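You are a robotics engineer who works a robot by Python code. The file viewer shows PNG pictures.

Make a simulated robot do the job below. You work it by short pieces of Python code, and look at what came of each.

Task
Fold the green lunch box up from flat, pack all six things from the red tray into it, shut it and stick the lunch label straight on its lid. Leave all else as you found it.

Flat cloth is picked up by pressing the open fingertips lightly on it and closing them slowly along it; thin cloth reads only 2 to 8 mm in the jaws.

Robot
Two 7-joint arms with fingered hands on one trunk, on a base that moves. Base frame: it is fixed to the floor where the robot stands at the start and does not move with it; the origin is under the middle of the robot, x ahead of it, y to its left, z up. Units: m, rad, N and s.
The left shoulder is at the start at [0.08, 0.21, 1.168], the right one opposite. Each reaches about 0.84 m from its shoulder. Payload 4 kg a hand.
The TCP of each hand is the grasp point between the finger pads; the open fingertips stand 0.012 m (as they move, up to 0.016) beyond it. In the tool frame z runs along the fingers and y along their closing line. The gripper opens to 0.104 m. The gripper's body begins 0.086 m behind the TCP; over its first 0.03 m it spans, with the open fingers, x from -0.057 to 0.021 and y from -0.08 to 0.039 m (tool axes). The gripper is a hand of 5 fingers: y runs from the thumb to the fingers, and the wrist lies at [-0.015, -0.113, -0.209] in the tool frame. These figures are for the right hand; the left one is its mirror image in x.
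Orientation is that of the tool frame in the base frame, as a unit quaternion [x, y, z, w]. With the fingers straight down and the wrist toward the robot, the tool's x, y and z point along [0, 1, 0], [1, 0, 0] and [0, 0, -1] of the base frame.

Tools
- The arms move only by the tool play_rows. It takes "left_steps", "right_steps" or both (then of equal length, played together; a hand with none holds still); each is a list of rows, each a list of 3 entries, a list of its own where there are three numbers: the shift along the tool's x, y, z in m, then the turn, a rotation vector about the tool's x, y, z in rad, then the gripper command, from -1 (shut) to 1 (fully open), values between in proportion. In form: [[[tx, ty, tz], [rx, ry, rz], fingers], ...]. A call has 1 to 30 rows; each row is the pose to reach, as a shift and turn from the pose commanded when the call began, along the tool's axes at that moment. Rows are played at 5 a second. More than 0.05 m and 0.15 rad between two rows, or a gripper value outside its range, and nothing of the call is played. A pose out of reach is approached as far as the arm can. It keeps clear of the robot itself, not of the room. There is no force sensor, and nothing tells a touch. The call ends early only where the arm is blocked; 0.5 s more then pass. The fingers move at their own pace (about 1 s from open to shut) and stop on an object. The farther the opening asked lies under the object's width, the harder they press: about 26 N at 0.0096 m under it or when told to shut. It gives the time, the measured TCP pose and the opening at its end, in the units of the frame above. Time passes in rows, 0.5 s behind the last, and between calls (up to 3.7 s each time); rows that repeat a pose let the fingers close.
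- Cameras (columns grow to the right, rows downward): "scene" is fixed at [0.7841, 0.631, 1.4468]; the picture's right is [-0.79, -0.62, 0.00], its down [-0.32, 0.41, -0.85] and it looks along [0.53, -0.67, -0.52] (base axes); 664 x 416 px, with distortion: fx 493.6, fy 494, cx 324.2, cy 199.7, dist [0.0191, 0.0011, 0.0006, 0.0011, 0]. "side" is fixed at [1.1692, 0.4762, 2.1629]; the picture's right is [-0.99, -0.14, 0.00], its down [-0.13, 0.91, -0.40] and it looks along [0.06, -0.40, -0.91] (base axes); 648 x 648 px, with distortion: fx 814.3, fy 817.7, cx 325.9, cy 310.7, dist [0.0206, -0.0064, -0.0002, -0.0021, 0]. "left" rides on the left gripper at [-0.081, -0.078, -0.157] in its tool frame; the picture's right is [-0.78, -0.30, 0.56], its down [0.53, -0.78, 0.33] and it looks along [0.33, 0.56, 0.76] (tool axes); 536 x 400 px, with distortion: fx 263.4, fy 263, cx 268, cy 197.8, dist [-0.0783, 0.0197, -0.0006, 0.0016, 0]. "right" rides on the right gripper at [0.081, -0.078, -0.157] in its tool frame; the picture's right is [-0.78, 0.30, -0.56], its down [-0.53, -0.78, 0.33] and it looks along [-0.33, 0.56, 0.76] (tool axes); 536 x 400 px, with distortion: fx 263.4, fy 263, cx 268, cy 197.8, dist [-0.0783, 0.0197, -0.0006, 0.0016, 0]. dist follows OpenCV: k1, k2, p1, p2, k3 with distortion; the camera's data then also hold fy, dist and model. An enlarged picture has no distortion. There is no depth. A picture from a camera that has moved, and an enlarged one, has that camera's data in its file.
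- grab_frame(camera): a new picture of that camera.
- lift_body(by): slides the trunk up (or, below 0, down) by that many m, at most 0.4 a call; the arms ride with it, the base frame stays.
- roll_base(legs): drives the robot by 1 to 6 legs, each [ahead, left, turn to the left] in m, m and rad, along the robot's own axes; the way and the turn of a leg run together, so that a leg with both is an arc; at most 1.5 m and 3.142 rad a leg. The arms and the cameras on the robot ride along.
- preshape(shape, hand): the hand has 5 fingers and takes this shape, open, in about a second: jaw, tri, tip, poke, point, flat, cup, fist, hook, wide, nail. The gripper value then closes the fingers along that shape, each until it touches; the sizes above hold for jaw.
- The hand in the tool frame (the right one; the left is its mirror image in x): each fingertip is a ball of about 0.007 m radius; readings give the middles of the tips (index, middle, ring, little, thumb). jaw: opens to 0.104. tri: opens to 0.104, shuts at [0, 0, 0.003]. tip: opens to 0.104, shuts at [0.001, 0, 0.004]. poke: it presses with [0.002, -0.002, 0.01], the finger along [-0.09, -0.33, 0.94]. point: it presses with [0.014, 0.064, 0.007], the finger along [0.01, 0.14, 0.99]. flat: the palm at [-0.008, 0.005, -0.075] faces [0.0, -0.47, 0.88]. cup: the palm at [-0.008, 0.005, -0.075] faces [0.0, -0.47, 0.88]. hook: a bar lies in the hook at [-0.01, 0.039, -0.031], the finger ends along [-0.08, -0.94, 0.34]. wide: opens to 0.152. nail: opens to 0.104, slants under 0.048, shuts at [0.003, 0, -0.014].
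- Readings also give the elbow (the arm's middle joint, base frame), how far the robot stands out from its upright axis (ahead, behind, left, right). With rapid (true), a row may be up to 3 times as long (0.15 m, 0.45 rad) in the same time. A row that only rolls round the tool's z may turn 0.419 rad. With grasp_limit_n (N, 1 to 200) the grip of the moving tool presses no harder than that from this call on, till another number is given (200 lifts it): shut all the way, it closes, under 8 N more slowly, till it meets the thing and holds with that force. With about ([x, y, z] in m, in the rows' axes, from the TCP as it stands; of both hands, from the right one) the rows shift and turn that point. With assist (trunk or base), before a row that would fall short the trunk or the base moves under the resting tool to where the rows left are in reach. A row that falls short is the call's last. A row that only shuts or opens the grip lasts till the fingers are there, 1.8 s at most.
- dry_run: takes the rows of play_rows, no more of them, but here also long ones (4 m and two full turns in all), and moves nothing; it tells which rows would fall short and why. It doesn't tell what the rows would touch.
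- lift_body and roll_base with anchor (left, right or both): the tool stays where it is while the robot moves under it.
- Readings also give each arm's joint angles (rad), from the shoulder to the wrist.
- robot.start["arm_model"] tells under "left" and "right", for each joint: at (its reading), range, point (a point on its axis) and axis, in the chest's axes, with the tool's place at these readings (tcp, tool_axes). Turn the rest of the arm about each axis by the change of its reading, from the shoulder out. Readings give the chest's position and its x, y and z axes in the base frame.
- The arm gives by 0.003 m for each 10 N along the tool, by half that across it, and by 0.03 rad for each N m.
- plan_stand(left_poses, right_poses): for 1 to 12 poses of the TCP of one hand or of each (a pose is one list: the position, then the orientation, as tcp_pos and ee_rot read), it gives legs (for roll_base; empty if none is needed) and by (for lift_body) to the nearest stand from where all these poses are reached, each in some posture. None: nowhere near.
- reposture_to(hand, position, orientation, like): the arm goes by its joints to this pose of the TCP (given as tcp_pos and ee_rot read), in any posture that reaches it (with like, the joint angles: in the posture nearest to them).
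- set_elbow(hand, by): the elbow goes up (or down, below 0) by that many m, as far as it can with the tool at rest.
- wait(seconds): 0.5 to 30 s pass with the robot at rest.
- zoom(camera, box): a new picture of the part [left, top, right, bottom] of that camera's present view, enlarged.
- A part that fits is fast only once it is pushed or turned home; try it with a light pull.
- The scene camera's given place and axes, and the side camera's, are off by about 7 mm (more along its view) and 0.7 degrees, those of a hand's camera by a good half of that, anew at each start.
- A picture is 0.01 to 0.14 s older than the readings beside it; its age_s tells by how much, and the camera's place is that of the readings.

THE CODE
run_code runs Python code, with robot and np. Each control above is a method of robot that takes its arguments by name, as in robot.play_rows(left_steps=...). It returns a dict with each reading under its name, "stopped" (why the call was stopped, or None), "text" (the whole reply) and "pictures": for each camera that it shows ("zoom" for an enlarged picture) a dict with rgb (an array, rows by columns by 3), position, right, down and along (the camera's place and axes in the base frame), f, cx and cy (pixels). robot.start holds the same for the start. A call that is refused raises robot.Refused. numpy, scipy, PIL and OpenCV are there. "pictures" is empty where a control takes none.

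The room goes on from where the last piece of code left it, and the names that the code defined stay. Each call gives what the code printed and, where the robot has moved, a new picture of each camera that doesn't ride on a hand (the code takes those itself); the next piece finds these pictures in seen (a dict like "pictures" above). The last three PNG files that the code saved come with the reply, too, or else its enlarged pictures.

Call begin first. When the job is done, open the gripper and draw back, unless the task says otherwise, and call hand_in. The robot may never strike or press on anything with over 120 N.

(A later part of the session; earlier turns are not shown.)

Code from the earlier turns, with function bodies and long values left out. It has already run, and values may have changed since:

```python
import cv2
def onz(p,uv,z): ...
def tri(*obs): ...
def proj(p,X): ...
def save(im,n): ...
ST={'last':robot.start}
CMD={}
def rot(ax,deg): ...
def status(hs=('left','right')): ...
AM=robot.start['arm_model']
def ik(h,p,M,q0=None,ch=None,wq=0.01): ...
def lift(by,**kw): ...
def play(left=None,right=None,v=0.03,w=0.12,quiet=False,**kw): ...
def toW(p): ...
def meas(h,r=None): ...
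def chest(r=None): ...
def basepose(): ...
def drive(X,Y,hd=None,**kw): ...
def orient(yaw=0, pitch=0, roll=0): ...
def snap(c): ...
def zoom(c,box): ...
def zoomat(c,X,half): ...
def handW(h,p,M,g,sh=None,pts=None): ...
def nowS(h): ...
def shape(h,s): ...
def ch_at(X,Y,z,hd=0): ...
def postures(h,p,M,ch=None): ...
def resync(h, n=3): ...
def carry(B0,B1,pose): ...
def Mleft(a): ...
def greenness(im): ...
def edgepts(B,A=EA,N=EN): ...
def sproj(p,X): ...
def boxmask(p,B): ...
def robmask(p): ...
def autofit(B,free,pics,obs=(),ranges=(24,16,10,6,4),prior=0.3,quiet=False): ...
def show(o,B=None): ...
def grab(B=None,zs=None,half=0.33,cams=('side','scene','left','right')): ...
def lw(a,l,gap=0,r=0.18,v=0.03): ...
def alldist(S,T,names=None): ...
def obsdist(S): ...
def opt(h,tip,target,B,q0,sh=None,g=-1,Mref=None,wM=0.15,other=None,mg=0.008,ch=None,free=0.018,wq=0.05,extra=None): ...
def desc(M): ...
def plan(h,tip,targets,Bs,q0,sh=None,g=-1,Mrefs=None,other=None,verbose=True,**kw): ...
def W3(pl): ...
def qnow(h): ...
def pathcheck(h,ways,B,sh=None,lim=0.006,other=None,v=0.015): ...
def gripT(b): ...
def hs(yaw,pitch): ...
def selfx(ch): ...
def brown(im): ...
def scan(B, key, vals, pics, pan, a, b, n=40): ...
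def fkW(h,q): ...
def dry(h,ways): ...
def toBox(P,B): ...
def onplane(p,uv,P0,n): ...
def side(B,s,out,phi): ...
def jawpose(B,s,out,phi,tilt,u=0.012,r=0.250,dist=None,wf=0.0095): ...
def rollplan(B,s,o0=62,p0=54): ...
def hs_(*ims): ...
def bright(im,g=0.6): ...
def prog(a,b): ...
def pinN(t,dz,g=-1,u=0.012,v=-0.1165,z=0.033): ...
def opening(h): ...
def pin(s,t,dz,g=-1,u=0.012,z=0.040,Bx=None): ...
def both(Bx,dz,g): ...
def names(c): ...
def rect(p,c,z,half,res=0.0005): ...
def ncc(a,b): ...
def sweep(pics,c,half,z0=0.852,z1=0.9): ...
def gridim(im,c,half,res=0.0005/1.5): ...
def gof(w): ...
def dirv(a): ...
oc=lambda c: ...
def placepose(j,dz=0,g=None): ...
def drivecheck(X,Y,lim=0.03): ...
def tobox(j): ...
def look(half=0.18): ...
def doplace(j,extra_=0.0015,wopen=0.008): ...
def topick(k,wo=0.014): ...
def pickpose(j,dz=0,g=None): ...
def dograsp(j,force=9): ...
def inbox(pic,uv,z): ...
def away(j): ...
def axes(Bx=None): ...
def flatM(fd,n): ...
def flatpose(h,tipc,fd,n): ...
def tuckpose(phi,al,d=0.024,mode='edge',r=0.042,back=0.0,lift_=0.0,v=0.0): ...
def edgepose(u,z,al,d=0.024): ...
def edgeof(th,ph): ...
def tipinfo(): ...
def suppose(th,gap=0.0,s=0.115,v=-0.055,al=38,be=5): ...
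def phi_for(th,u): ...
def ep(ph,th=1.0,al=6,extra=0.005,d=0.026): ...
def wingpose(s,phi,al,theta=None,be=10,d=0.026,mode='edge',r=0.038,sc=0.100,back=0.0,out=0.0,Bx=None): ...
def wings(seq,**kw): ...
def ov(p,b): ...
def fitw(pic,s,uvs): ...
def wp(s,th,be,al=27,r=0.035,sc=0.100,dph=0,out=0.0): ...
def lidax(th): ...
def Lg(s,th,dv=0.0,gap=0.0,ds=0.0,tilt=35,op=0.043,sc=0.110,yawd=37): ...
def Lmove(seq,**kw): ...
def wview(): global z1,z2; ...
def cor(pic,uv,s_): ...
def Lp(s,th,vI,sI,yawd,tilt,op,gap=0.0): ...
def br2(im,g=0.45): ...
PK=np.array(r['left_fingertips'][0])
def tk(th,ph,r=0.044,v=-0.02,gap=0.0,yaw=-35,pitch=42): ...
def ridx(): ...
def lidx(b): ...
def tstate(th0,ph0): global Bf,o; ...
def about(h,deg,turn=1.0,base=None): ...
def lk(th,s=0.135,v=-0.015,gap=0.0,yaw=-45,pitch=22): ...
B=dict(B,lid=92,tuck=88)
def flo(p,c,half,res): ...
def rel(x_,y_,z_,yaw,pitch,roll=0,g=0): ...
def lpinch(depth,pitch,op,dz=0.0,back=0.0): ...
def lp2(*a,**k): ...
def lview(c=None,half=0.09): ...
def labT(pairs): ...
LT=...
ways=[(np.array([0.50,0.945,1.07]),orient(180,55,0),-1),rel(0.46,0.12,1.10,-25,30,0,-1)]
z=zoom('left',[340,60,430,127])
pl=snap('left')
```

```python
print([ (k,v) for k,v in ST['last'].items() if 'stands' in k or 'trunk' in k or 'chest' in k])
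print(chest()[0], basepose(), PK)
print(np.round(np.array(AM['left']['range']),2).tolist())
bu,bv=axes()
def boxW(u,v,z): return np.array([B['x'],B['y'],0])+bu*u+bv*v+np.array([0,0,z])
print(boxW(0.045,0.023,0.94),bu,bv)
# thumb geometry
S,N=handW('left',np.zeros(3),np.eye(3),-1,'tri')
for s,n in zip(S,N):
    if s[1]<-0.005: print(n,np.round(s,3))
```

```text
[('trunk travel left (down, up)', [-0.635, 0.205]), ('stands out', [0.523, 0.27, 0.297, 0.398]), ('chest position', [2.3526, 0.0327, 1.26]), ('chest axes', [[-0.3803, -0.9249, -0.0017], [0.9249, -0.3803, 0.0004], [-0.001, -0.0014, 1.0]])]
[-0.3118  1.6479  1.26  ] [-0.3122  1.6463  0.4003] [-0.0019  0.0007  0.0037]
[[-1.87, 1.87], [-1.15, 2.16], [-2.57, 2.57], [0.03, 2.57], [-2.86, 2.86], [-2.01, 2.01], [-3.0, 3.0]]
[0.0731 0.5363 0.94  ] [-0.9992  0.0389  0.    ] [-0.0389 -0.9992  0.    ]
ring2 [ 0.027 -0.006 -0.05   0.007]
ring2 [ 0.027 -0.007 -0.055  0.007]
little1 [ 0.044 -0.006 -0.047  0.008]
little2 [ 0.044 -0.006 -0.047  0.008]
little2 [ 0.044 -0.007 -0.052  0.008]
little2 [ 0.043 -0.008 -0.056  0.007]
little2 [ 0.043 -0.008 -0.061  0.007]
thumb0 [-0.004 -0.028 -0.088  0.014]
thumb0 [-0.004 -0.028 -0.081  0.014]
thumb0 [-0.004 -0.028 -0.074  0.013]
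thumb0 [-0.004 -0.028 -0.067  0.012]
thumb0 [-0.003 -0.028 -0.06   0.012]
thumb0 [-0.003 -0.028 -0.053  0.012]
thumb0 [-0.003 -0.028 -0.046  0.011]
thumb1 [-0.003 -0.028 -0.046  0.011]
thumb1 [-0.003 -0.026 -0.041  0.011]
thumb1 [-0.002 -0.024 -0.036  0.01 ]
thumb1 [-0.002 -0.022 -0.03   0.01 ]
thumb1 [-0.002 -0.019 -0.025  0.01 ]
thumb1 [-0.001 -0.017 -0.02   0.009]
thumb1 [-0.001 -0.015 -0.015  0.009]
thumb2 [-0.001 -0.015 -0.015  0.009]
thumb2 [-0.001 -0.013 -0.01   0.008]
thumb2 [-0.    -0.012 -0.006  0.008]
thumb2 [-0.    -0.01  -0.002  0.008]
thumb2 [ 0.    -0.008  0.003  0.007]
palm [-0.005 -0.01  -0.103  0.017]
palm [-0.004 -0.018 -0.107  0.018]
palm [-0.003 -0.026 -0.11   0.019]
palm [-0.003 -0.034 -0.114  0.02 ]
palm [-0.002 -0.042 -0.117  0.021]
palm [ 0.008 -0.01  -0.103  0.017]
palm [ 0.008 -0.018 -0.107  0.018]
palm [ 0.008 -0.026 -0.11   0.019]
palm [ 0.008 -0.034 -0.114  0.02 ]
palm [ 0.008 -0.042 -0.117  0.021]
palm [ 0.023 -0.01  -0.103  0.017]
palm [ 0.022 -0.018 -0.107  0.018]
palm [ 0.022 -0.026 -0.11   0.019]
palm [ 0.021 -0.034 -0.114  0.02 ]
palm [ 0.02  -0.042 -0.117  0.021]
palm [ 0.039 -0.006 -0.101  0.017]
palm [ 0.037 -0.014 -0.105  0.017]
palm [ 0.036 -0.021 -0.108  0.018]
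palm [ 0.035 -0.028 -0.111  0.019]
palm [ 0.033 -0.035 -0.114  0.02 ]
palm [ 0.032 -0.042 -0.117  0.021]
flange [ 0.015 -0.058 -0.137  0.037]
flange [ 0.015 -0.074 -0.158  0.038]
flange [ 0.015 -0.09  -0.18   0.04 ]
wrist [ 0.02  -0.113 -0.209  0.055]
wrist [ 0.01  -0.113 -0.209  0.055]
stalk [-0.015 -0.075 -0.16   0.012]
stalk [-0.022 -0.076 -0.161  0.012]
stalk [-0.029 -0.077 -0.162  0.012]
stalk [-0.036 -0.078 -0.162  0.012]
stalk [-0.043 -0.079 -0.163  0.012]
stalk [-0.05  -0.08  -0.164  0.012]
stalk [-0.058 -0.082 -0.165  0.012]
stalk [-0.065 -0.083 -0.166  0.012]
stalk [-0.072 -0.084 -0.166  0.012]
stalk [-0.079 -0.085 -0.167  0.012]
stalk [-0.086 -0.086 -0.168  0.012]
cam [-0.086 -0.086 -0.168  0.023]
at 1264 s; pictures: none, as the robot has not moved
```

```python
pL=boxW(0.043,0.023,0.945); ML=orient(-3,72,0)
loL,hiL=np.array(AM['left']['range']).T; loR,hiR=np.array(AM['right']['range']).T
qL0=np.array([0.23,0.25,-0.45,1.36,2.19,-0.4,-2.04]); qL1=qnow('left'); qR0=qnow('right')
res=[]
for X_ in (-0.5,-0.56,-0.62):
  for Y_ in (0.54,):
    for hd in (0,-15,-30):
      for z_ in (1.12,1.26):
        ch=ch_at(X_,Y_,z_,hd)
        out=[]
        for q0 in (qL0,qL1):
            q,e,a,pts=ik('left',pL,ML,q0,ch)
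            el=ch[1].T@(pts[3]-ch[0])
            out.append((np.round(q,1).tolist(),round(e,3),np.round(el,2).tolist()))
        best=None
        for yw,pt in ((30,30),(50,30),(50,45),(70,35)):
            MR=orient(yw,pt,0); q,e,a,pts=ik('right',boxW(-0.045,0.023,0.935),MR,qR0,ch)
            m=min((q-loR).min(),(hiR-q).min())
            if best is None or (e<0.002 and q[3]>best[3]): best=(yw,pt,round(e,3),round(q[3],2),round(m,2))
        print(X_,Y_,hd,z_,out[0],out[1][0],out[1][2],'R',best)
```

```text
-0.5 0.54 0 1.12 ([-0.0, 0.2, -0.7, 1.6, 1.4, 0.7, -1.5], np.float64(0.0), [0.13, 0.22, -0.3]) [0.4, 0.6, -1.5, 1.6, -1.3, -1.1, 1.7] [0.22, 0.29, -0.25] R (30, 30, np.float64(0.0), np.float64(1.41), np.float64(1.16))
-0.5 0.54 0 1.26 ([-1.4, 0.8, 2.0, 1.1, 2.0, -1.0, -3.0], np.float64(0.0), [0.09, -0.02, -0.19]) [-0.2, 0.2, -0.5, 1.1, 0.9, 0.9, -0.9] [0.12, 0.21, -0.3] R (30, 30, np.float64(0.0), np.float64(1.2), np.float64(1.17))
-0.5 0.54 -15 1.12 ([0.1, -0.0, -0.5, 1.8, 1.3, 0.6, -1.4], np.float64(0.0), [0.05, 0.22, -0.3]) [1.3, -0.4, -1.4, 1.8, 0.2, 0.3, -0.6] [0.03, 0.09, -0.27] R (30, 30, np.float64(0.0), np.float64(1.11), np.float64(1.07))
-0.5 0.54 -15 1.26 ([1.7, -0.7, -1.0, 1.3, 2.3, -0.9, -3.0], np.float64(0.0), [0.08, 0.01, -0.22]) [0.4, -0.0, -0.7, 1.3, 0.7, 0.8, -0.8] [0.05, 0.21, -0.3] R (30, 30, np.float64(0.0), np.float64(0.88), np.float64(0.85))
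-0.5 0.54 -30 1.12 ([1.5, -0.7, -1.0, 2.0, 2.3, -0.4, -2.8], np.float64(0.0), [0.04, 0.02, -0.23]) [1.1, -0.4, -0.9, 2.0, 0.3, 0.3, -0.7] [0.0, 0.1, -0.27] R (30, 30, np.float64(0.0), np.float64(0.74), np.float64(0.7))
-0.5 0.54 -30 1.26 ([1.6, -0.6, -0.8, 1.5, 2.5, -0.8, -3.0], np.float64(0.0), [0.06, 0.03, -0.24]) [0.7, -0.3, -0.5, 1.5, 0.4, 0.7, -0.5] [-0.0, 0.16, -0.28] R (30, 30, np.float64(0.0), np.float64(0.43), np.float64(0.39))
-0.56 0.54 0 1.12 ([-0.1, 0.4, -0.6, 1.4, 1.5, 0.6, -1.4], np.float64(0.0), [0.18, 0.22, -0.28]) [0.3, 0.7, -1.3, 1.4, -1.3, -1.0, 1.8] [0.25, 0.28, -0.24] R (30, 30, np.float64(0.0), np.float64(1.11), np.float64(1.07))
-0.56 0.54 0 1.26 ([-1.1, 1.0, 2.1, 0.9, 1.6, -1.1, -3.0], np.float64(0.001), [0.19, -0.02, -0.15]) [-0.3, 0.4, -0.3, 0.9, 0.8, 0.8, -0.7] [0.16, 0.19, -0.29] R (30, 30, np.float64(0.0), np.float64(0.88), np.float64(0.85))
-0.56 0.54 -15 1.12 ([0.2, 0.2, -0.5, 1.6, 1.4, 0.6, -1.4], np.float64(0.0), [0.11, 0.23, -0.3]) [0.8, 0.6, -1.6, 1.6, -1.4, -1.0, 1.7] [0.18, 0.34, -0.25] R (30, 30, np.float64(0.0), np.float64(0.72), np.float64(0.68))
-0.56 0.54 -15 1.26 ([-1.2, 0.7, 1.9, 1.2, 2.2, -0.8, -3.0], np.float64(0.0), [0.13, 0.02, -0.23]) [0.1, 0.1, -0.4, 1.2, 0.8, 0.8, -0.8] [0.1, 0.22, -0.3] R (30, 30, np.float64(0.0), np.float64(0.4), np.float64(0.37))
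-0.56 0.54 -30 1.12 ([0.3, -0.0, -0.3, 1.8, 1.2, 0.4, -1.3], np.float64(0.0), [0.05, 0.21, -0.3]) [0.6, -0.0, -0.6, 1.8, 1.2, 0.4, -1.3] [0.05, 0.2, -0.3] R (30, 30, np.float64(0.004), np.float64(0.05), np.float64(0.02))
-0.56 0.54 -30 1.26 ([1.8, -0.5, -1.1, 1.4, 2.5, -0.7, -3.0], np.float64(0.001), [0.1, 0.06, -0.26]) [0.6, -0.1, -0.5, 1.4, 0.6, 0.7, -0.6] [0.04, 0.2, -0.3] R (30, 30, np.float64(0.029), np.float64(0.05), np.float64(0.02))
-0.62 0.54 0 1.12 ([-0.1, 0.6, -0.7, 1.2, 1.5, 0.6, -1.2], np.float64(0.0), [0.23, 0.21, -0.26]) [0.2, 0.8, -1.3, 1.2, -1.3, -0.9, 1.9] [0.29, 0.27, -0.21] R (30, 30, np.float64(0.0), np.float64(0.71), np.float64(0.68))
-0.62 0.54 0 1.26 ([-0.9, 1.0, 2.0, 0.7, 1.6, -1.0, -3.0], np.float64(0.006), [0.23, 0.01, -0.16]) [-0.4, 0.6, -0.2, 0.6, 0.7, 0.8, -0.6] [0.21, 0.16, -0.26] R (30, 30, np.float64(0.0), np.float64(0.39), np.float64(0.36))
-0.62 0.54 -15 1.12 ([0.2, 0.4, -0.6, 1.4, 1.4, 0.6, -1.3], np.float64(0.0), [0.16, 0.24, -0.29]) [-0.2, 0.3, 0.0, 1.4, 1.1, 0.4, -1.2] [0.15, 0.2, -0.29] R (30, 30, np.float64(0.005), np.float64(0.05), np.float64(0.02))
-0.62 0.54 -15 1.26 ([-0.9, 0.8, 1.8, 1.0, 2.0, -0.9, -3.0], np.float64(0.0), [0.2, 0.04, -0.21]) [-0.0, 0.3, -0.3, 1.0, 0.7, 0.8, -0.6] [0.16, 0.21, -0.29] R (30, 30, np.float64(0.031), np.float64(0.05), np.float64(0.02))
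-0.62 0.54 -30 1.12 ([0.5, 0.2, -0.4, 1.6, 1.3, 0.4, -1.3], np.float64(0.0), [0.1, 0.23, -0.3]) [1.2, 0.6, -1.6, 1.6, -1.3, -0.9, 1.8] [0.12, 0.38, -0.24] R (30, 30, np.float64(0.049), np.float64(0.05), np.float64(0.02))
-0.62 0.54 -30 1.26 ([-0.9, 0.5, 1.7, 1.2, 2.4, -0.7, -3.0], np.float64(0.0), [0.16, 0.09, -0.26]) [0.4, 0.1, -0.3, 1.2, 0.6, 0.7, -0.6] [0.09, 0.22, -0.3] R (30, 30, np.float64(0.079), np.float64(0.05), np.float64(0.02))
at 1264 s; pictures: none, as the robot has not moved
```

```python
if drivecheck(-0.42,1.30): drive(-0.42,1.30,0)
if drivecheck(-0.52,0.57): drive(-0.52,0.57,0)
pl=snap('left'); save(pl['rgb'],'b.png'); status()
```

```text
None [] [-0.423   1.2986 -0.0581]
None [] [-0.5265  0.5612 -0.1154]
left p [-0.0588  0.6816  1.0993] err mm [0. 0. 0.] deg 0.0 open 0.0005 q [ 0.51  0.25 -0.47  2.32  0.49 -1.39 -0.18]
right p [-0.0408  0.3519  1.0813] err mm [0. 0. 0.] deg 0.0 open 0.0244 q [ 1.29  0.45 -1.02  2.17  0.88 -1.21 -0.26]
at 1271 s; pictures: scene, side, b.png
```

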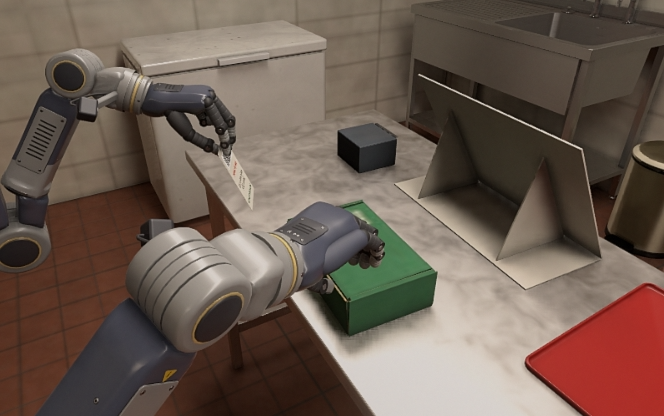

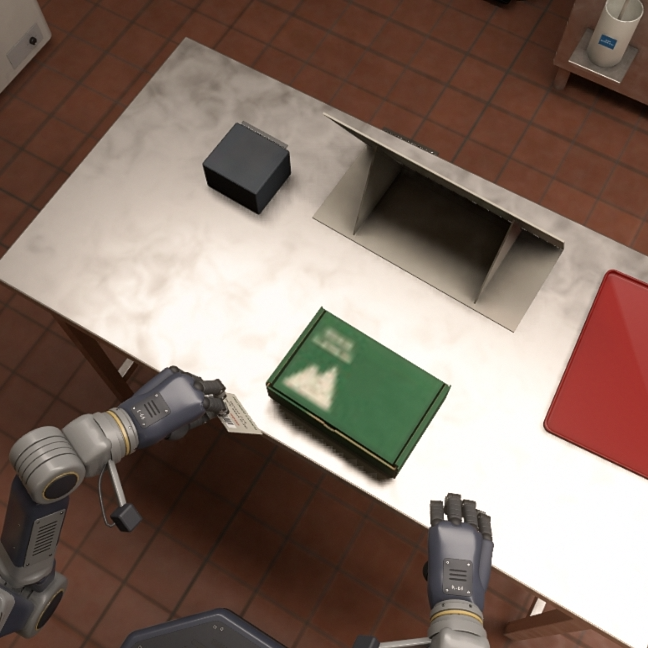

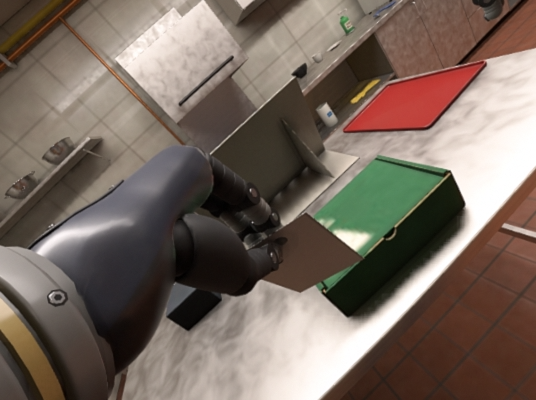

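```python
LID0=zoomat('side',boxW(0,0,0.923),0.16)
def rectB(pic,z,u0=-0.1,u1=0.1,v0=-0.14,v1=0.14,res=0.0003,grid=True):
    us=np.arange(u0,u1,res)+res/2; vs=np.arange(v0,v1,res)+res/2
    U,V=np.meshgrid(us,vs,indexing='ij')
    P=np.array([B['x'],B['y'],0])+U[...,None]*bu+V[...,None]*bv+np.array([0,0,z])
    uv=proj(pic,P.reshape(-1,3)).reshape(len(us),len(vs),2).astype(np.float32)
    im=cv2.remap(np.ascontiguousarray(pic['rgb']),uv[...,0],uv[...,1],cv2.INTER_CUBIC)
    if grid:
        for t in np.arange(np.ceil(u0*50)/50,u1,0.02):
            k=int((t-u0)/res); cv2.line(im,(0,k),(12,k),(255,0,0),1); cv2.putText(im,'%.2f'%t,(14,k+4),0,0.4,(255,0,0),1)
        for t in np.arange(np.ceil(v0*50)/50,v1,0.02):
            k=int((t-v0)/res); cv2.line(im,(k,0),(k,12),(255,0,0),1); cv2.putText(im,'%.2f'%t,(k-15,24),0,0.4,(255,0,0),1)
    return im
save(rectB(LID0,0.923),'a.png'); save(LID0['rgb'],'b.png')
```

```text
at 1271 s; pictures: a.png, b.png
```

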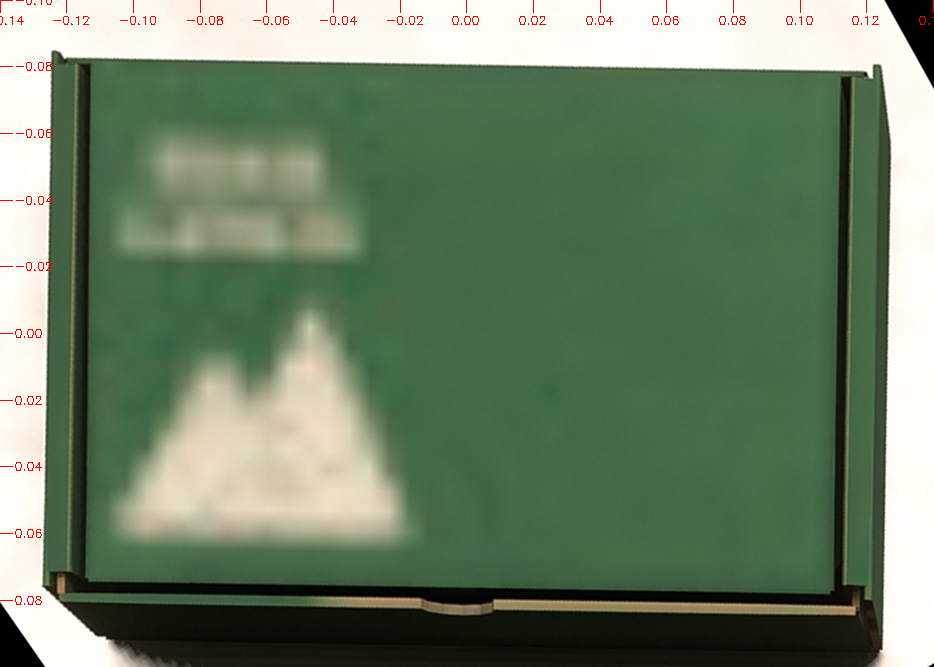

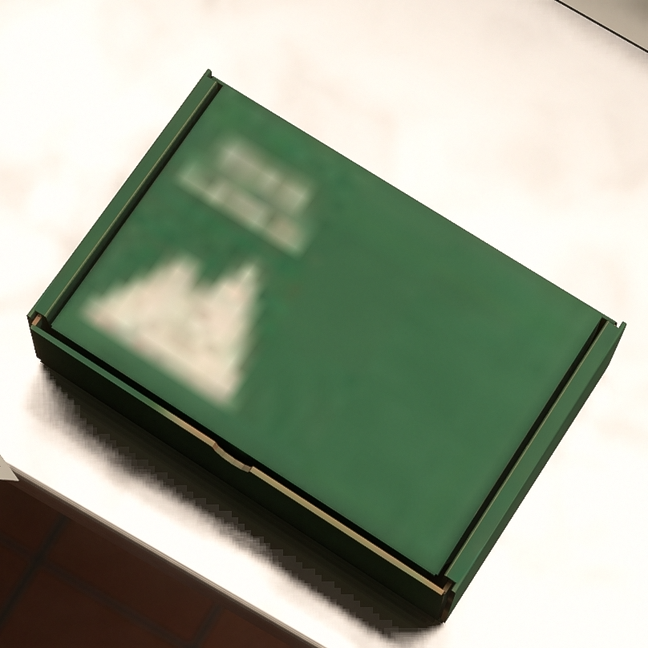

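```python
c_=boxW(0,-0.0011,0); B['x'],B['y']=float(c_[0]),float(c_[1]); B['yaw']=-183.05
bu,bv=axes(); print(bu,bv)
save(rectB(LID0,0.923),'a.png')
lift(-0.09)
shape('right','poke')
resync(['left','right'],2)
status()
hov=(boxW(0.045,0.024,1.02),orient(-3,60,0),-1)
waysL=[(np.array([0.0,0.60,1.05]),orient(-14,45,0),-1),hov]
pathcheck('left',waysL,B,'tri',lim=0.02,other=nowS('right'))
dry('left',waysL+[(boxW(0.043,0.024,0.945),orient(-3,72,0),-1)])
```

```text
[-0.9986  0.0532  0.    ] [-0.0532 -0.9986  0.    ]
None [1.4277, 0.6429, 1.1702] [-0.545, 0.295]
left p [-0.0615  0.6809  1.009 ] err mm [0. 0. 0.] deg 0.0 open 0.0 q [ 0.5   0.25 -0.47  2.32  0.48 -1.39 -0.18]
right p [-0.04    0.3545  0.9914] err mm [0. 0. 0.] deg 0.0 open 0.0 q [ 1.29  0.45 -1.03  2.17  0.89 -1.21 -0.27]
path left clear  q_end [-0.1  0.4 -0.7  1.7 -1.1 -0.8  1.1]
DRY ['every row is in reach', 'left fingertips at the last pose, as now bent (base frame): [[1.171, 0.103, 0.947], [1.188, 0.095, 0.947], [1.23, 0.15, 0.962], [1.243, 0.149, 0.962], [1.181, 0.102, 0.938]]']
at 1275 s; pictures: scene, side, a.png
```

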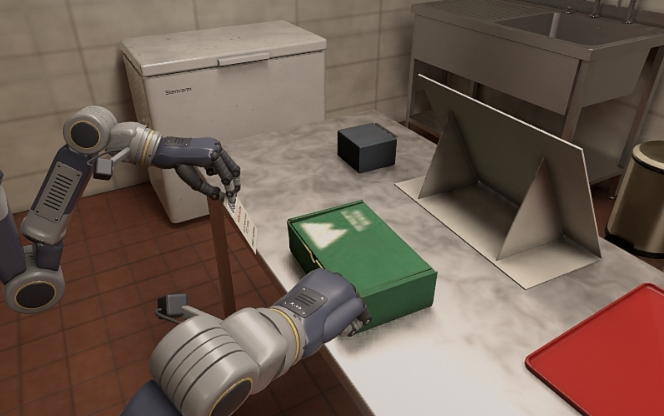

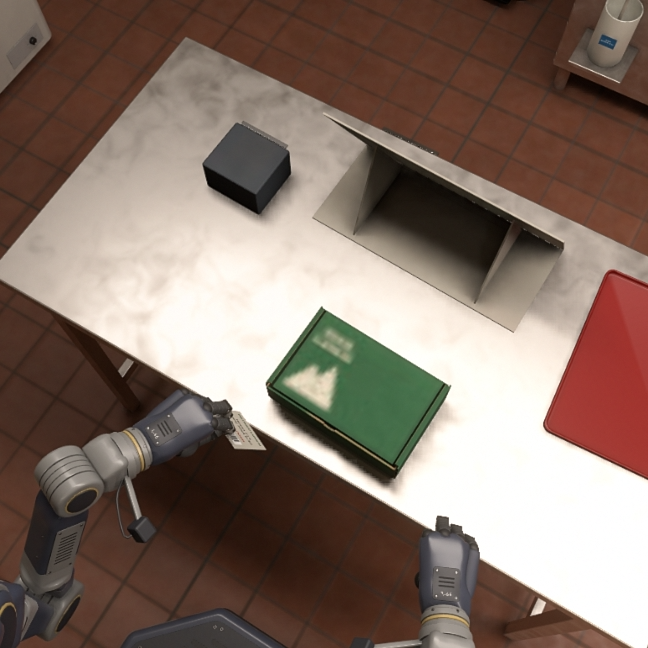

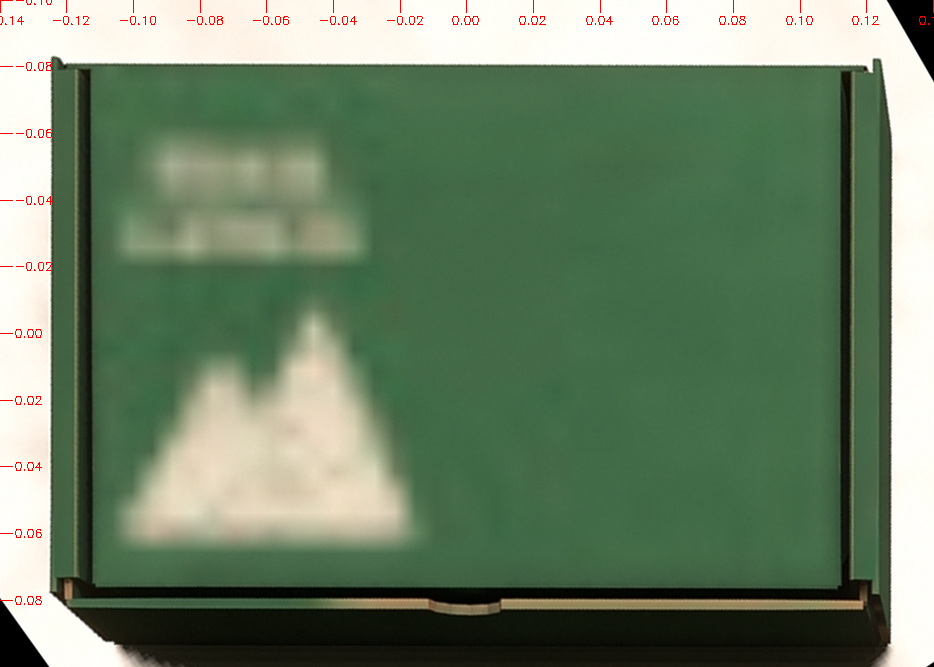

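```python
hov=(boxW(0.045,0.024,1.0),orient(-3.5,68,0),-1)
waysL=[(np.array([-0.055,0.66,1.06]),orient(-22,36,0),-1),(np.array([0.01,0.59,1.05]),orient(-12,52,0),-1),hov]
ok=play(left=waysL,v=0.02,w=0.08)
pm,Mm=meas('left')
cen=pm+Mm@np.array([0,-0.005,0.047])
zs=zoomat('side',cen,0.11); zc=zoomat('scene',cen,0.13); pl=snap('left')
def mark(pic,pts,col=(255,0,0)):
    im=pic['rgb'].copy()
    for uv in proj(pic,pts): cv2.circle(im,(int(round(uv[0])),int(round(uv[1]))),4,col,1)
    return im
LW=pm+LT@Mm.T
save(mark(zs,LW),'a.png'); save(mark(zc,LW),'b.png'); save(mark(pl,LW),'c.png')
print(np.round(proj(zs,LW)),np.round(proj(zc,LW)))
```

```text
left p [0.0744 0.5395 1.0017] err mm [1.6 2.4 1.7] deg 0.4 open 0.0 q [-0.14  0.3  -0.6   1.57 -1.51 -0.69  1.5 ]
[[492. 286.]
 [308. 177.]
 [153. 368.]
 [346. 489.]] [[494. 276.]
 [393. 183.]
 [175. 146.]
 [265. 247.]]
at 1278 s; pictures: scene, side, a.png, b.png, c.png
```

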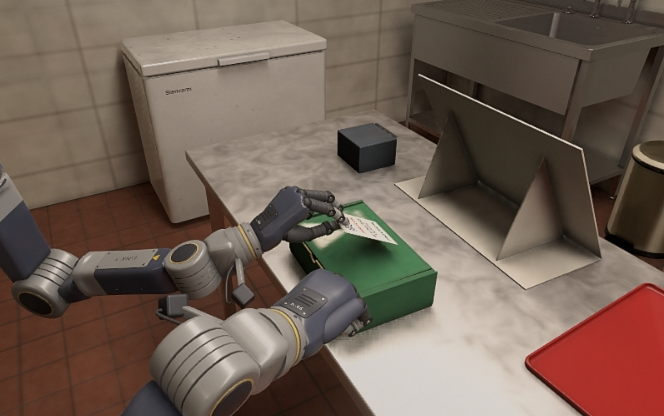

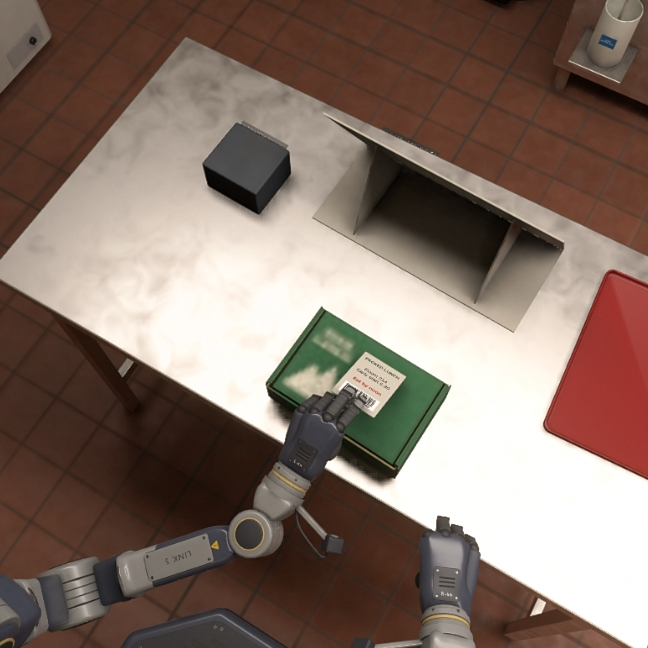

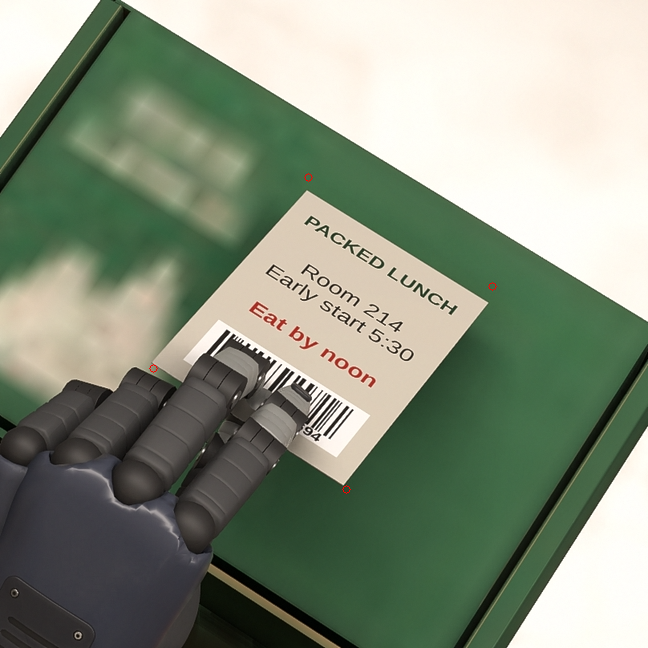

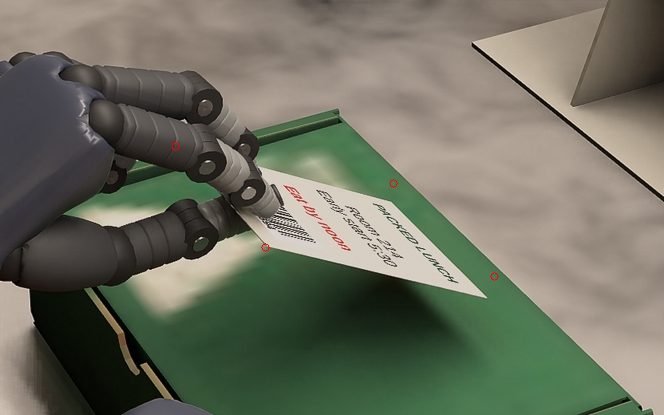

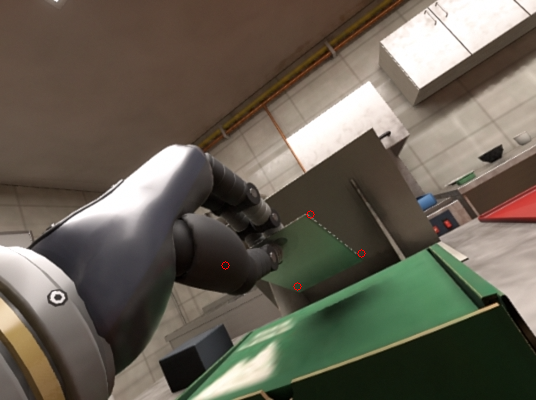

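```python
def toB(P): 
    d=np.atleast_2d(P)-np.array([B['x'],B['y'],0]); return np.round(np.c_[d@bu,d@bv,d[:,2]],4)
prs=[((zs,(488,303)),(zc,(487,298))),((zs,(307,191)),(zc,(388,200))),((zs,(344,485)),(zc,(264,250)))]
Pw=np.array([tri(*p)[0] for p in prs]); print([tri(*p)[1] for p in prs])
print(toB(Pw)); LT2=labT(prs)
print('sides',np.linalg.norm(Pw[0]-Pw[1]),np.linalg.norm(Pw[0]-Pw[2]))
e1=Pw[0]-Pw[1]; e2=Pw[0]-Pw[2]
print('far edge angle to bv',np.degrees(np.arctan2(e1@bu,e1@bv)),'long edge',np.degrees(np.arctan2(e2@bv,-e2@bu)),'slope',np.degrees(np.arcsin(e2[2]/np.linalg.norm(e2))))
z1=zoomat('scene',boxW(-0.08,0.112,0.923),0.04); z2=zoomat('side',boxW(-0.08,0.112,0.923),0.04)
cs=np.array([boxW(-0.0795,0.1125,0.923),boxW(0.076,0.1125,0.921)])
save(mark(z1,cs),'a.png'); save(mark(z2,cs),'b.png'); print(toB(pm))
```

```text
[[0.0, 0.0], [0.0003, 0.0003], [0.0006, 0.0006]]
[[-0.0468  0.0597  0.9465]
 [-0.0463 -0.0156  0.9479]
 [ 0.0522  0.059   1.    ]]
[-0.0381 -0.0176  0.1045] [0.0, 0.0]
[ 0.0372 -0.0165  0.1034] [0.0003, 0.0003]
[-0.0374 -0.0048 -0.0073] [0.0006, 0.0006]
sides 0.07537861688704142 0.1125464162073973
far edge angle to bv -0.3543641771397501 long edge 0.4511178044611603 slope -28.38380190129496
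[[0.0435 0.0215 1.0017]]
at 1278 s; pictures: a.png, b.png
```

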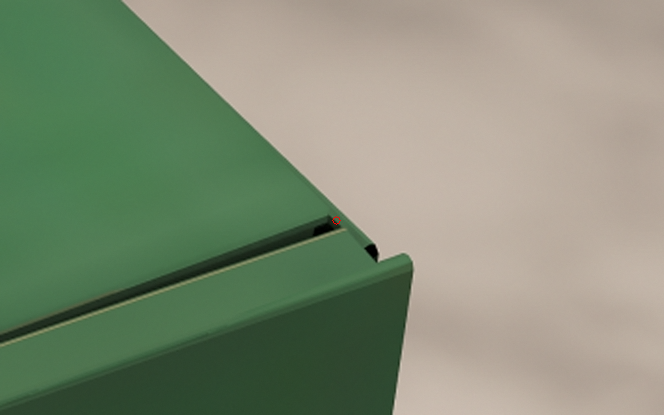

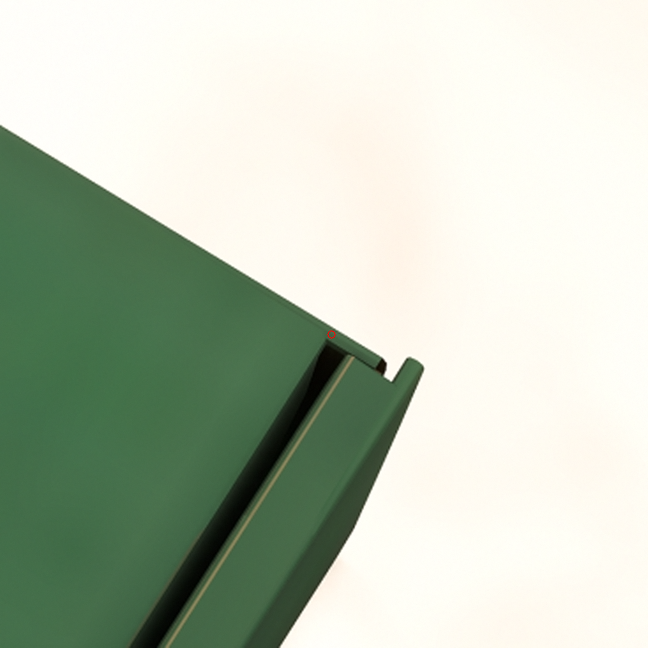

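```python
t=tri((z1,(328,216)),(z2,(325,341))); print('lid corner',toB(t[0]),t[1])
FE=(LT2[0]+LT2[1])/2   # far edge middle, tool frame
ML=orient(-3.1,78,0)
# level the far edge
e=ML@(LT2[0]-LT2[1]); print('far edge dz',e[2])
ML=rot(-bu,np.degrees(e[2]/0.0754))@ML
e=ML@(LT2[0]-LT2[1]); e2=ML@(LT2[0]-LT2[2]); print('after',e[2],np.degrees(np.arctan2(e@bu,e@bv)),np.degrees(np.arctan2(e2@bv,-e2@bu)))
errL=meas('left')[0]-CMD['left'][0]
pt=boxW(-0.059,0.024,0.9235+0.008)-ML@FE
print(toB(pt),errL)
w_=[(pt-errL,ML,-1)]
pathcheck('left',w_,B,'tri',lim=0.02,other=nowS('right'))
```

```text
lid corner [[-0.0781  0.1124  0.924 ]] [0.0001, 0.0001]
far edge dz -0.0012810246447798033
after -4.823134220370981e-07 -0.5422073498520965 0.7445544275537397
[[0.0391 0.0228 0.9698]] [0.0016 0.0024 0.0017]
path left front:thumb0@2/3+16 lid:thumb1@2/3+19 tuck:thumb1@2/3+20  q_end [-0.1  0.3 -0.7  1.3 -2.  -0.8  2. ]
at 1278 s; pictures: none, as the robot has not moved
```

```python
ML=rot([0,0,1],0.4)@ML
pt=boxW(-0.059,0.024,0.9235+0.008)-ML@FE
ok=play(left=[(pt-errL,ML,-1)],v=0.008,w=0.04)
def lookL():
    global zs,zc,pm,Mm
    pm,Mm=meas('left'); cen=boxW(0,0.024,0.935)
    zs=zoomat('side',cen,0.10); zc=zoomat('scene',cen,0.12)
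    LW=pm+LT2@Mm.T
    save(mark(zs,LW),'a.png'); save(mark(zc,LW),'b.png')
    print(np.round(proj(zs,LW)).tolist(),np.round(proj(zc,LW)).tolist(),toB(pm))
lookL()
```

```text
left p [0.0773 0.5355 0.9682] err mm [0.2 0.6 0.1] deg 0.3 open 0.0 q [-0.09  0.31 -0.71  1.34 -1.98 -0.84  2.02]
[[532.0, 250.0], [327.0, 129.0], [355.0, 492.0]] [[529.0, 237.0], [417.0, 132.0], [268.0, 236.0]] [[0.0404 0.0253 0.9682]]
at 1279 s; pictures: scene, side, a.png, b.png
```

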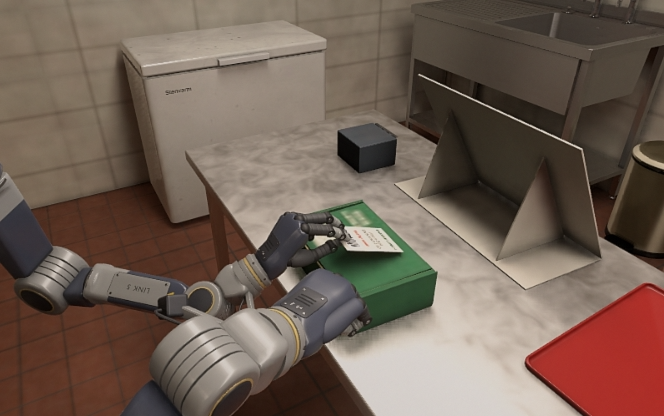

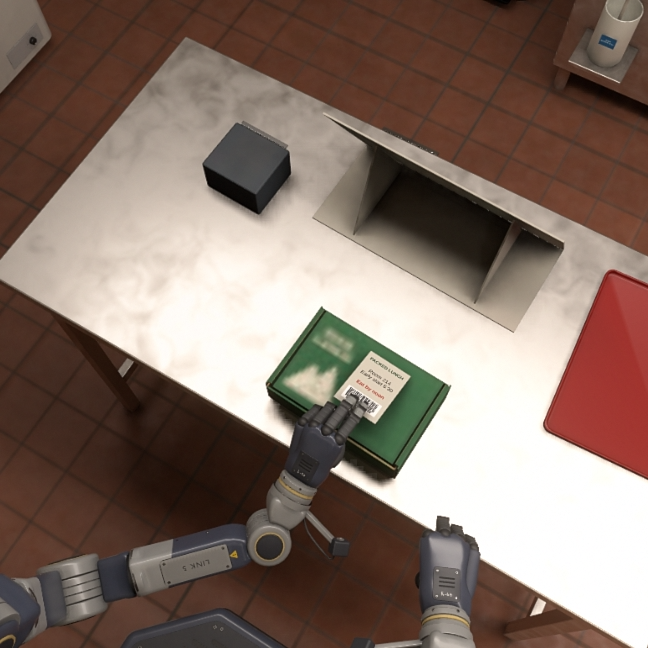

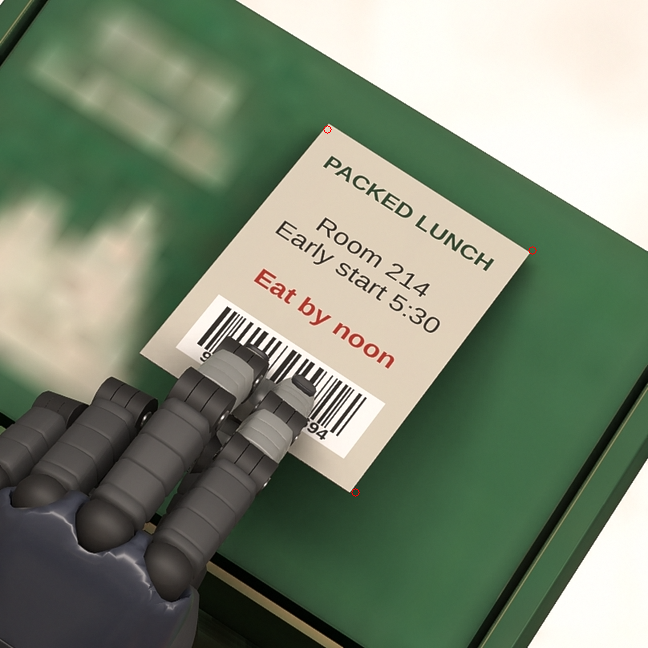

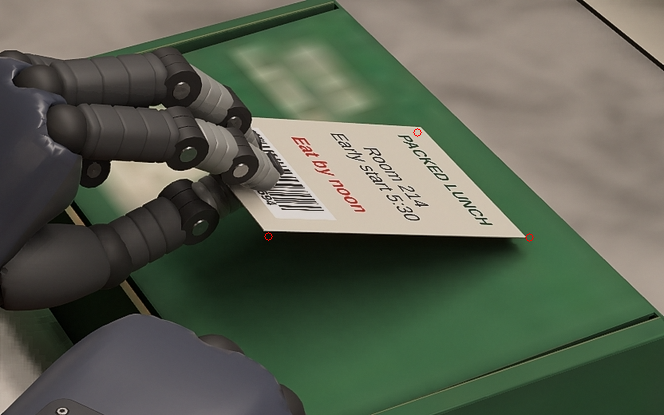

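```python
def rep(prs):
    Pw=np.array([tri(*p)[0] for p in prs]); print([tri(*p)[1] for p in prs]); print(toB(Pw))
    e1=Pw[0]-Pw[1]; print('far edge angle',np.degrees(np.arctan2(e1@bu,e1@bv)),'len',np.linalg.norm(e1))
    if len(Pw)>2:
        e2=Pw[0]-Pw[2]; print('long edge',np.degrees(np.arctan2(e2@bv,-e2@bu)),'slope',np.degrees(np.arcsin(e2[2]/np.linalg.norm(e2))),'len',np.linalg.norm(e2))
    return Pw
prs=[((zs,(529,252)),(zc,(527,238))),((zs,(329,124)),(zc,(417,126))),((zs,(352,492)),(zc,(266,232)))]
Pw=rep(prs); LT2=labT(prs)
PKR=PK*np.array([-1,1,1])
def rp(u,v,z,yaw=45,pitch=25):
    M=orient(yaw,pitch,0); return (boxW(u,v,z+0.0065)-M@PKR,M,CMD['right'][2])
print(CMD['right'][2], ST['last']['right_fingertips'] if 'right_fingertips' in ST['last'] else [k for k in ST['last'] if 'right' in k])
pm_,Mm_=meas('right'); print(Mm_.T@(toW(ST['last'][[k for k in ST['last'] if 'right' in k and 'tips' in k][0]][0])-pm_))
wr=[(np.array([0.05,0.38,1.03]),orient(40,28,0),CMD['right'][2]),rp(-0.047,0.024,0.99),rp(-0.047,0.024,0.94)]
pathcheck('right',wr,B,'poke',lim=0.02,other=nowS('left')); dry('right',wr)
```

```text
[[0.0003, 0.0003], [0.0005, 0.0005], [0.0003, 0.0003]]
[[-0.0575  0.0631  0.9295]
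 [-0.0575 -0.0121  0.9321]
 [ 0.049   0.0624  0.9673]]
far edge angle -0.006277619647117087 len 0.0752302276195672
long edge 0.3908741549110998 slope -19.499606386880355 len 0.11306794490696623
[-0.0377 -0.0182  0.1037] [0.0003, 0.0003]
[ 0.0374 -0.014   0.1034] [0.0005, 0.0005]
[-0.037  -0.0035 -0.0084] [0.0003, 0.0003]
1.0 [[0.0016, 0.0008, 0.0025], [-0.0088, -0.0042, -0.0463], [-0.0247, -0.007, -0.0548], [-0.038, -0.0082, -0.0616], [0.0056, -0.0031, -0.0408]]
[-1.0626 -0.284   0.9769]
path right lid:index2@23/24+15  q_end [ 0.4  1.  -0.9  1.1  1.2 -0.8 -0.5]
DRY ['every row is in reach', 'right fingertips at the last pose, as now bent (base frame): [[1.137, 0.026, 0.947], [1.118, 0.045, 0.99], [1.101, 0.045, 0.996], [1.087, 0.044, 1.002], [1.133, 0.047, 0.985]]']
at 1279 s; pictures: scene, side
```

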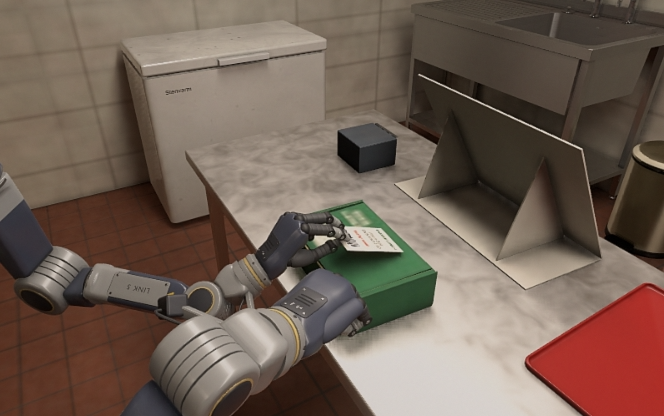

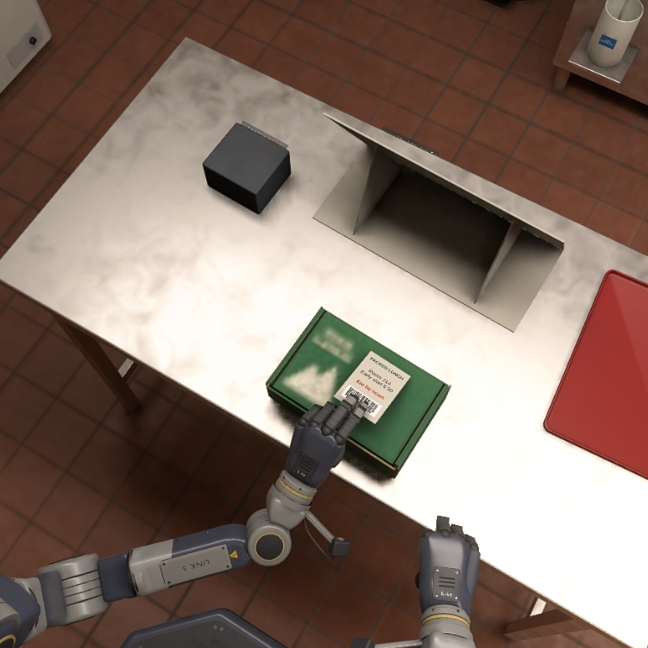

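```python
pm,Mm=meas('left')
e=Pw[0]-Pw[1]; e2=Pw[0]-Pw[2]; e2/=np.linalg.norm(e2)
Rr=rot(e2,np.degrees(e[2]/0.0752/np.cos(np.radians(19.5)))); print('levelled',(Rr@e)[2])
Rz=rot([0,0,1],0.45); D=Rz@Rr
a_=D@e; b_=D@e2; print(np.degrees(np.arctan2(a_@bu,a_@bv)),np.degrees(np.arctan2(b_@bv,-b_@bu)))
ML=D@CMD['left'][1]; errL=pm-CMD['left'][0]
fe=(Pw[0]+Pw[1])/2
p1=boxW(-0.0585,0.024,0.9285)-D@(fe-pm)-errL
p2=p1+np.array([0,0,-0.0045]); p3=p2+np.array([0,0,-0.005])+bu*0.0013
print(toB([p1,p2,p3]))
pathcheck('left',[(p3,ML,-1)],B,'tri',lim=0.02)
ok=play(left=[(p1,ML,-1),(p1,ML,-1),(p2,ML,-1),(p3,ML,-1)],v=0.002,w=0.015)
lookL()
```

```text
levelled 3.064263227568684e-07
-1.1496931959459444 -0.05912584508890026
[[0.0396 0.0251 0.9658]
 [0.0396 0.0251 0.9613]
 [0.0409 0.0251 0.9563]]
path left front:thumb1@0/1+5 lid:thumb1@0/1+8 tuck:thumb1@0/1+9  q_end [-0.1  0.3 -0.7  1.3 -2.  -0.9  2.1]
left p [0.0775 0.5373 0.9555] err mm [ 0.7  1.6 -0.8] deg 0.4 open 0.0 q [-0.12  0.32 -0.71  1.29 -1.97 -0.91  2.06]
[[520.0, 256.0], [316.0, 137.0], [348.0, 496.0]] [[521.0, 258.0], [410.0, 152.0], [265.0, 256.0]] [[0.0403 0.0235 0.9555]]
at 1282 s; pictures: scene, side, a.png, b.png
```

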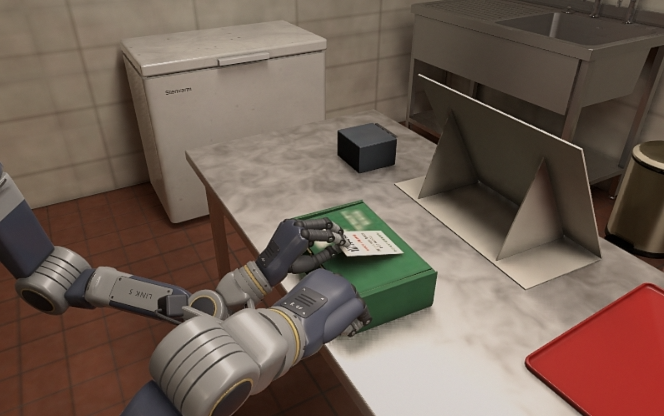

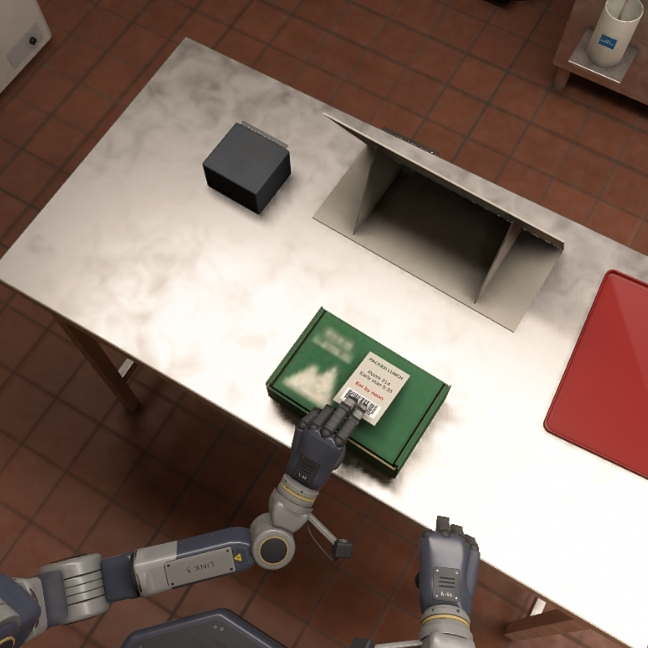

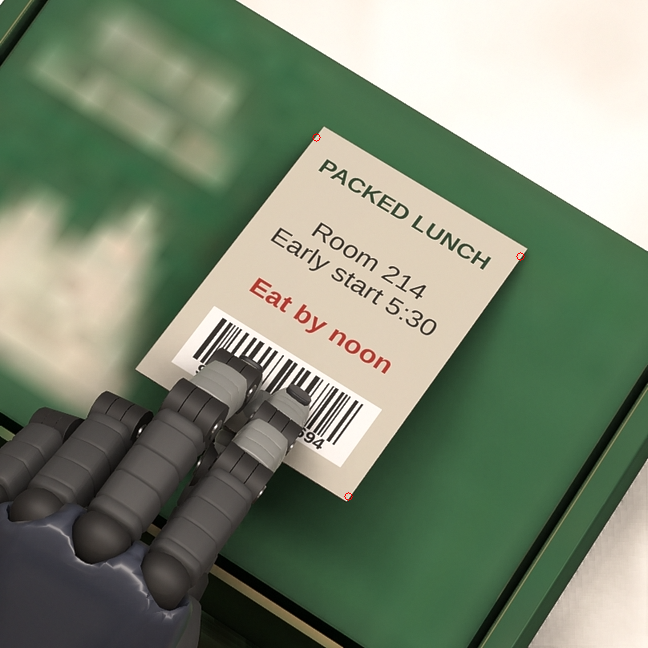

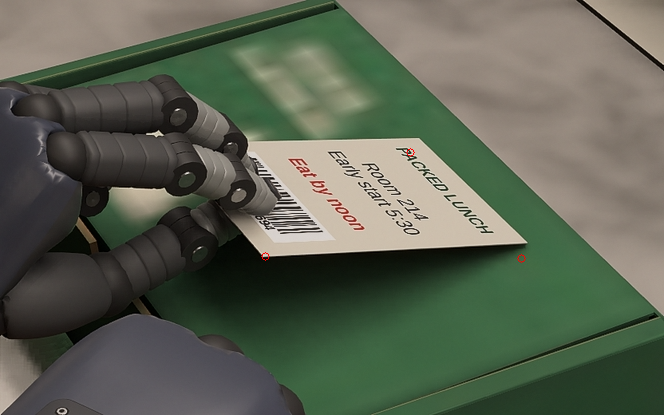

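```python
prs=[((zs,(526,249)),(zc,(527,243))),((zs,(323,127)),(zc,(419,139))),((zs,(347,499)),(zc,(264,256)))]
Pw=rep(prs)
print('on lid',toB([onz(zs,(526,249),0.9245),onz(zs,(323,127),0.9245)]))
save(rectB(zs,0.9245,u0=-0.09,u1=0.09,v0=-0.06,v1=0.12,res=0.00025),'a.png')
```

```text
[[0.0002, 0.0002], [0.0003, 0.0003], [0.0002, 0.0002]]
[[-0.0592  0.0614  0.9255]
 [-0.0593 -0.0142  0.9239]
 [ 0.0488  0.061   0.9562]]
far edge angle 0.08339750797752743 len 0.07558719789839691
long edge 0.16368315123535532 slope -15.838139966860462 len 0.1122126045973289
on lid [[-0.0593  0.0612  0.9245]
 [-0.0587 -0.0142  0.9245]]
at 1282 s; pictures: a.png
```

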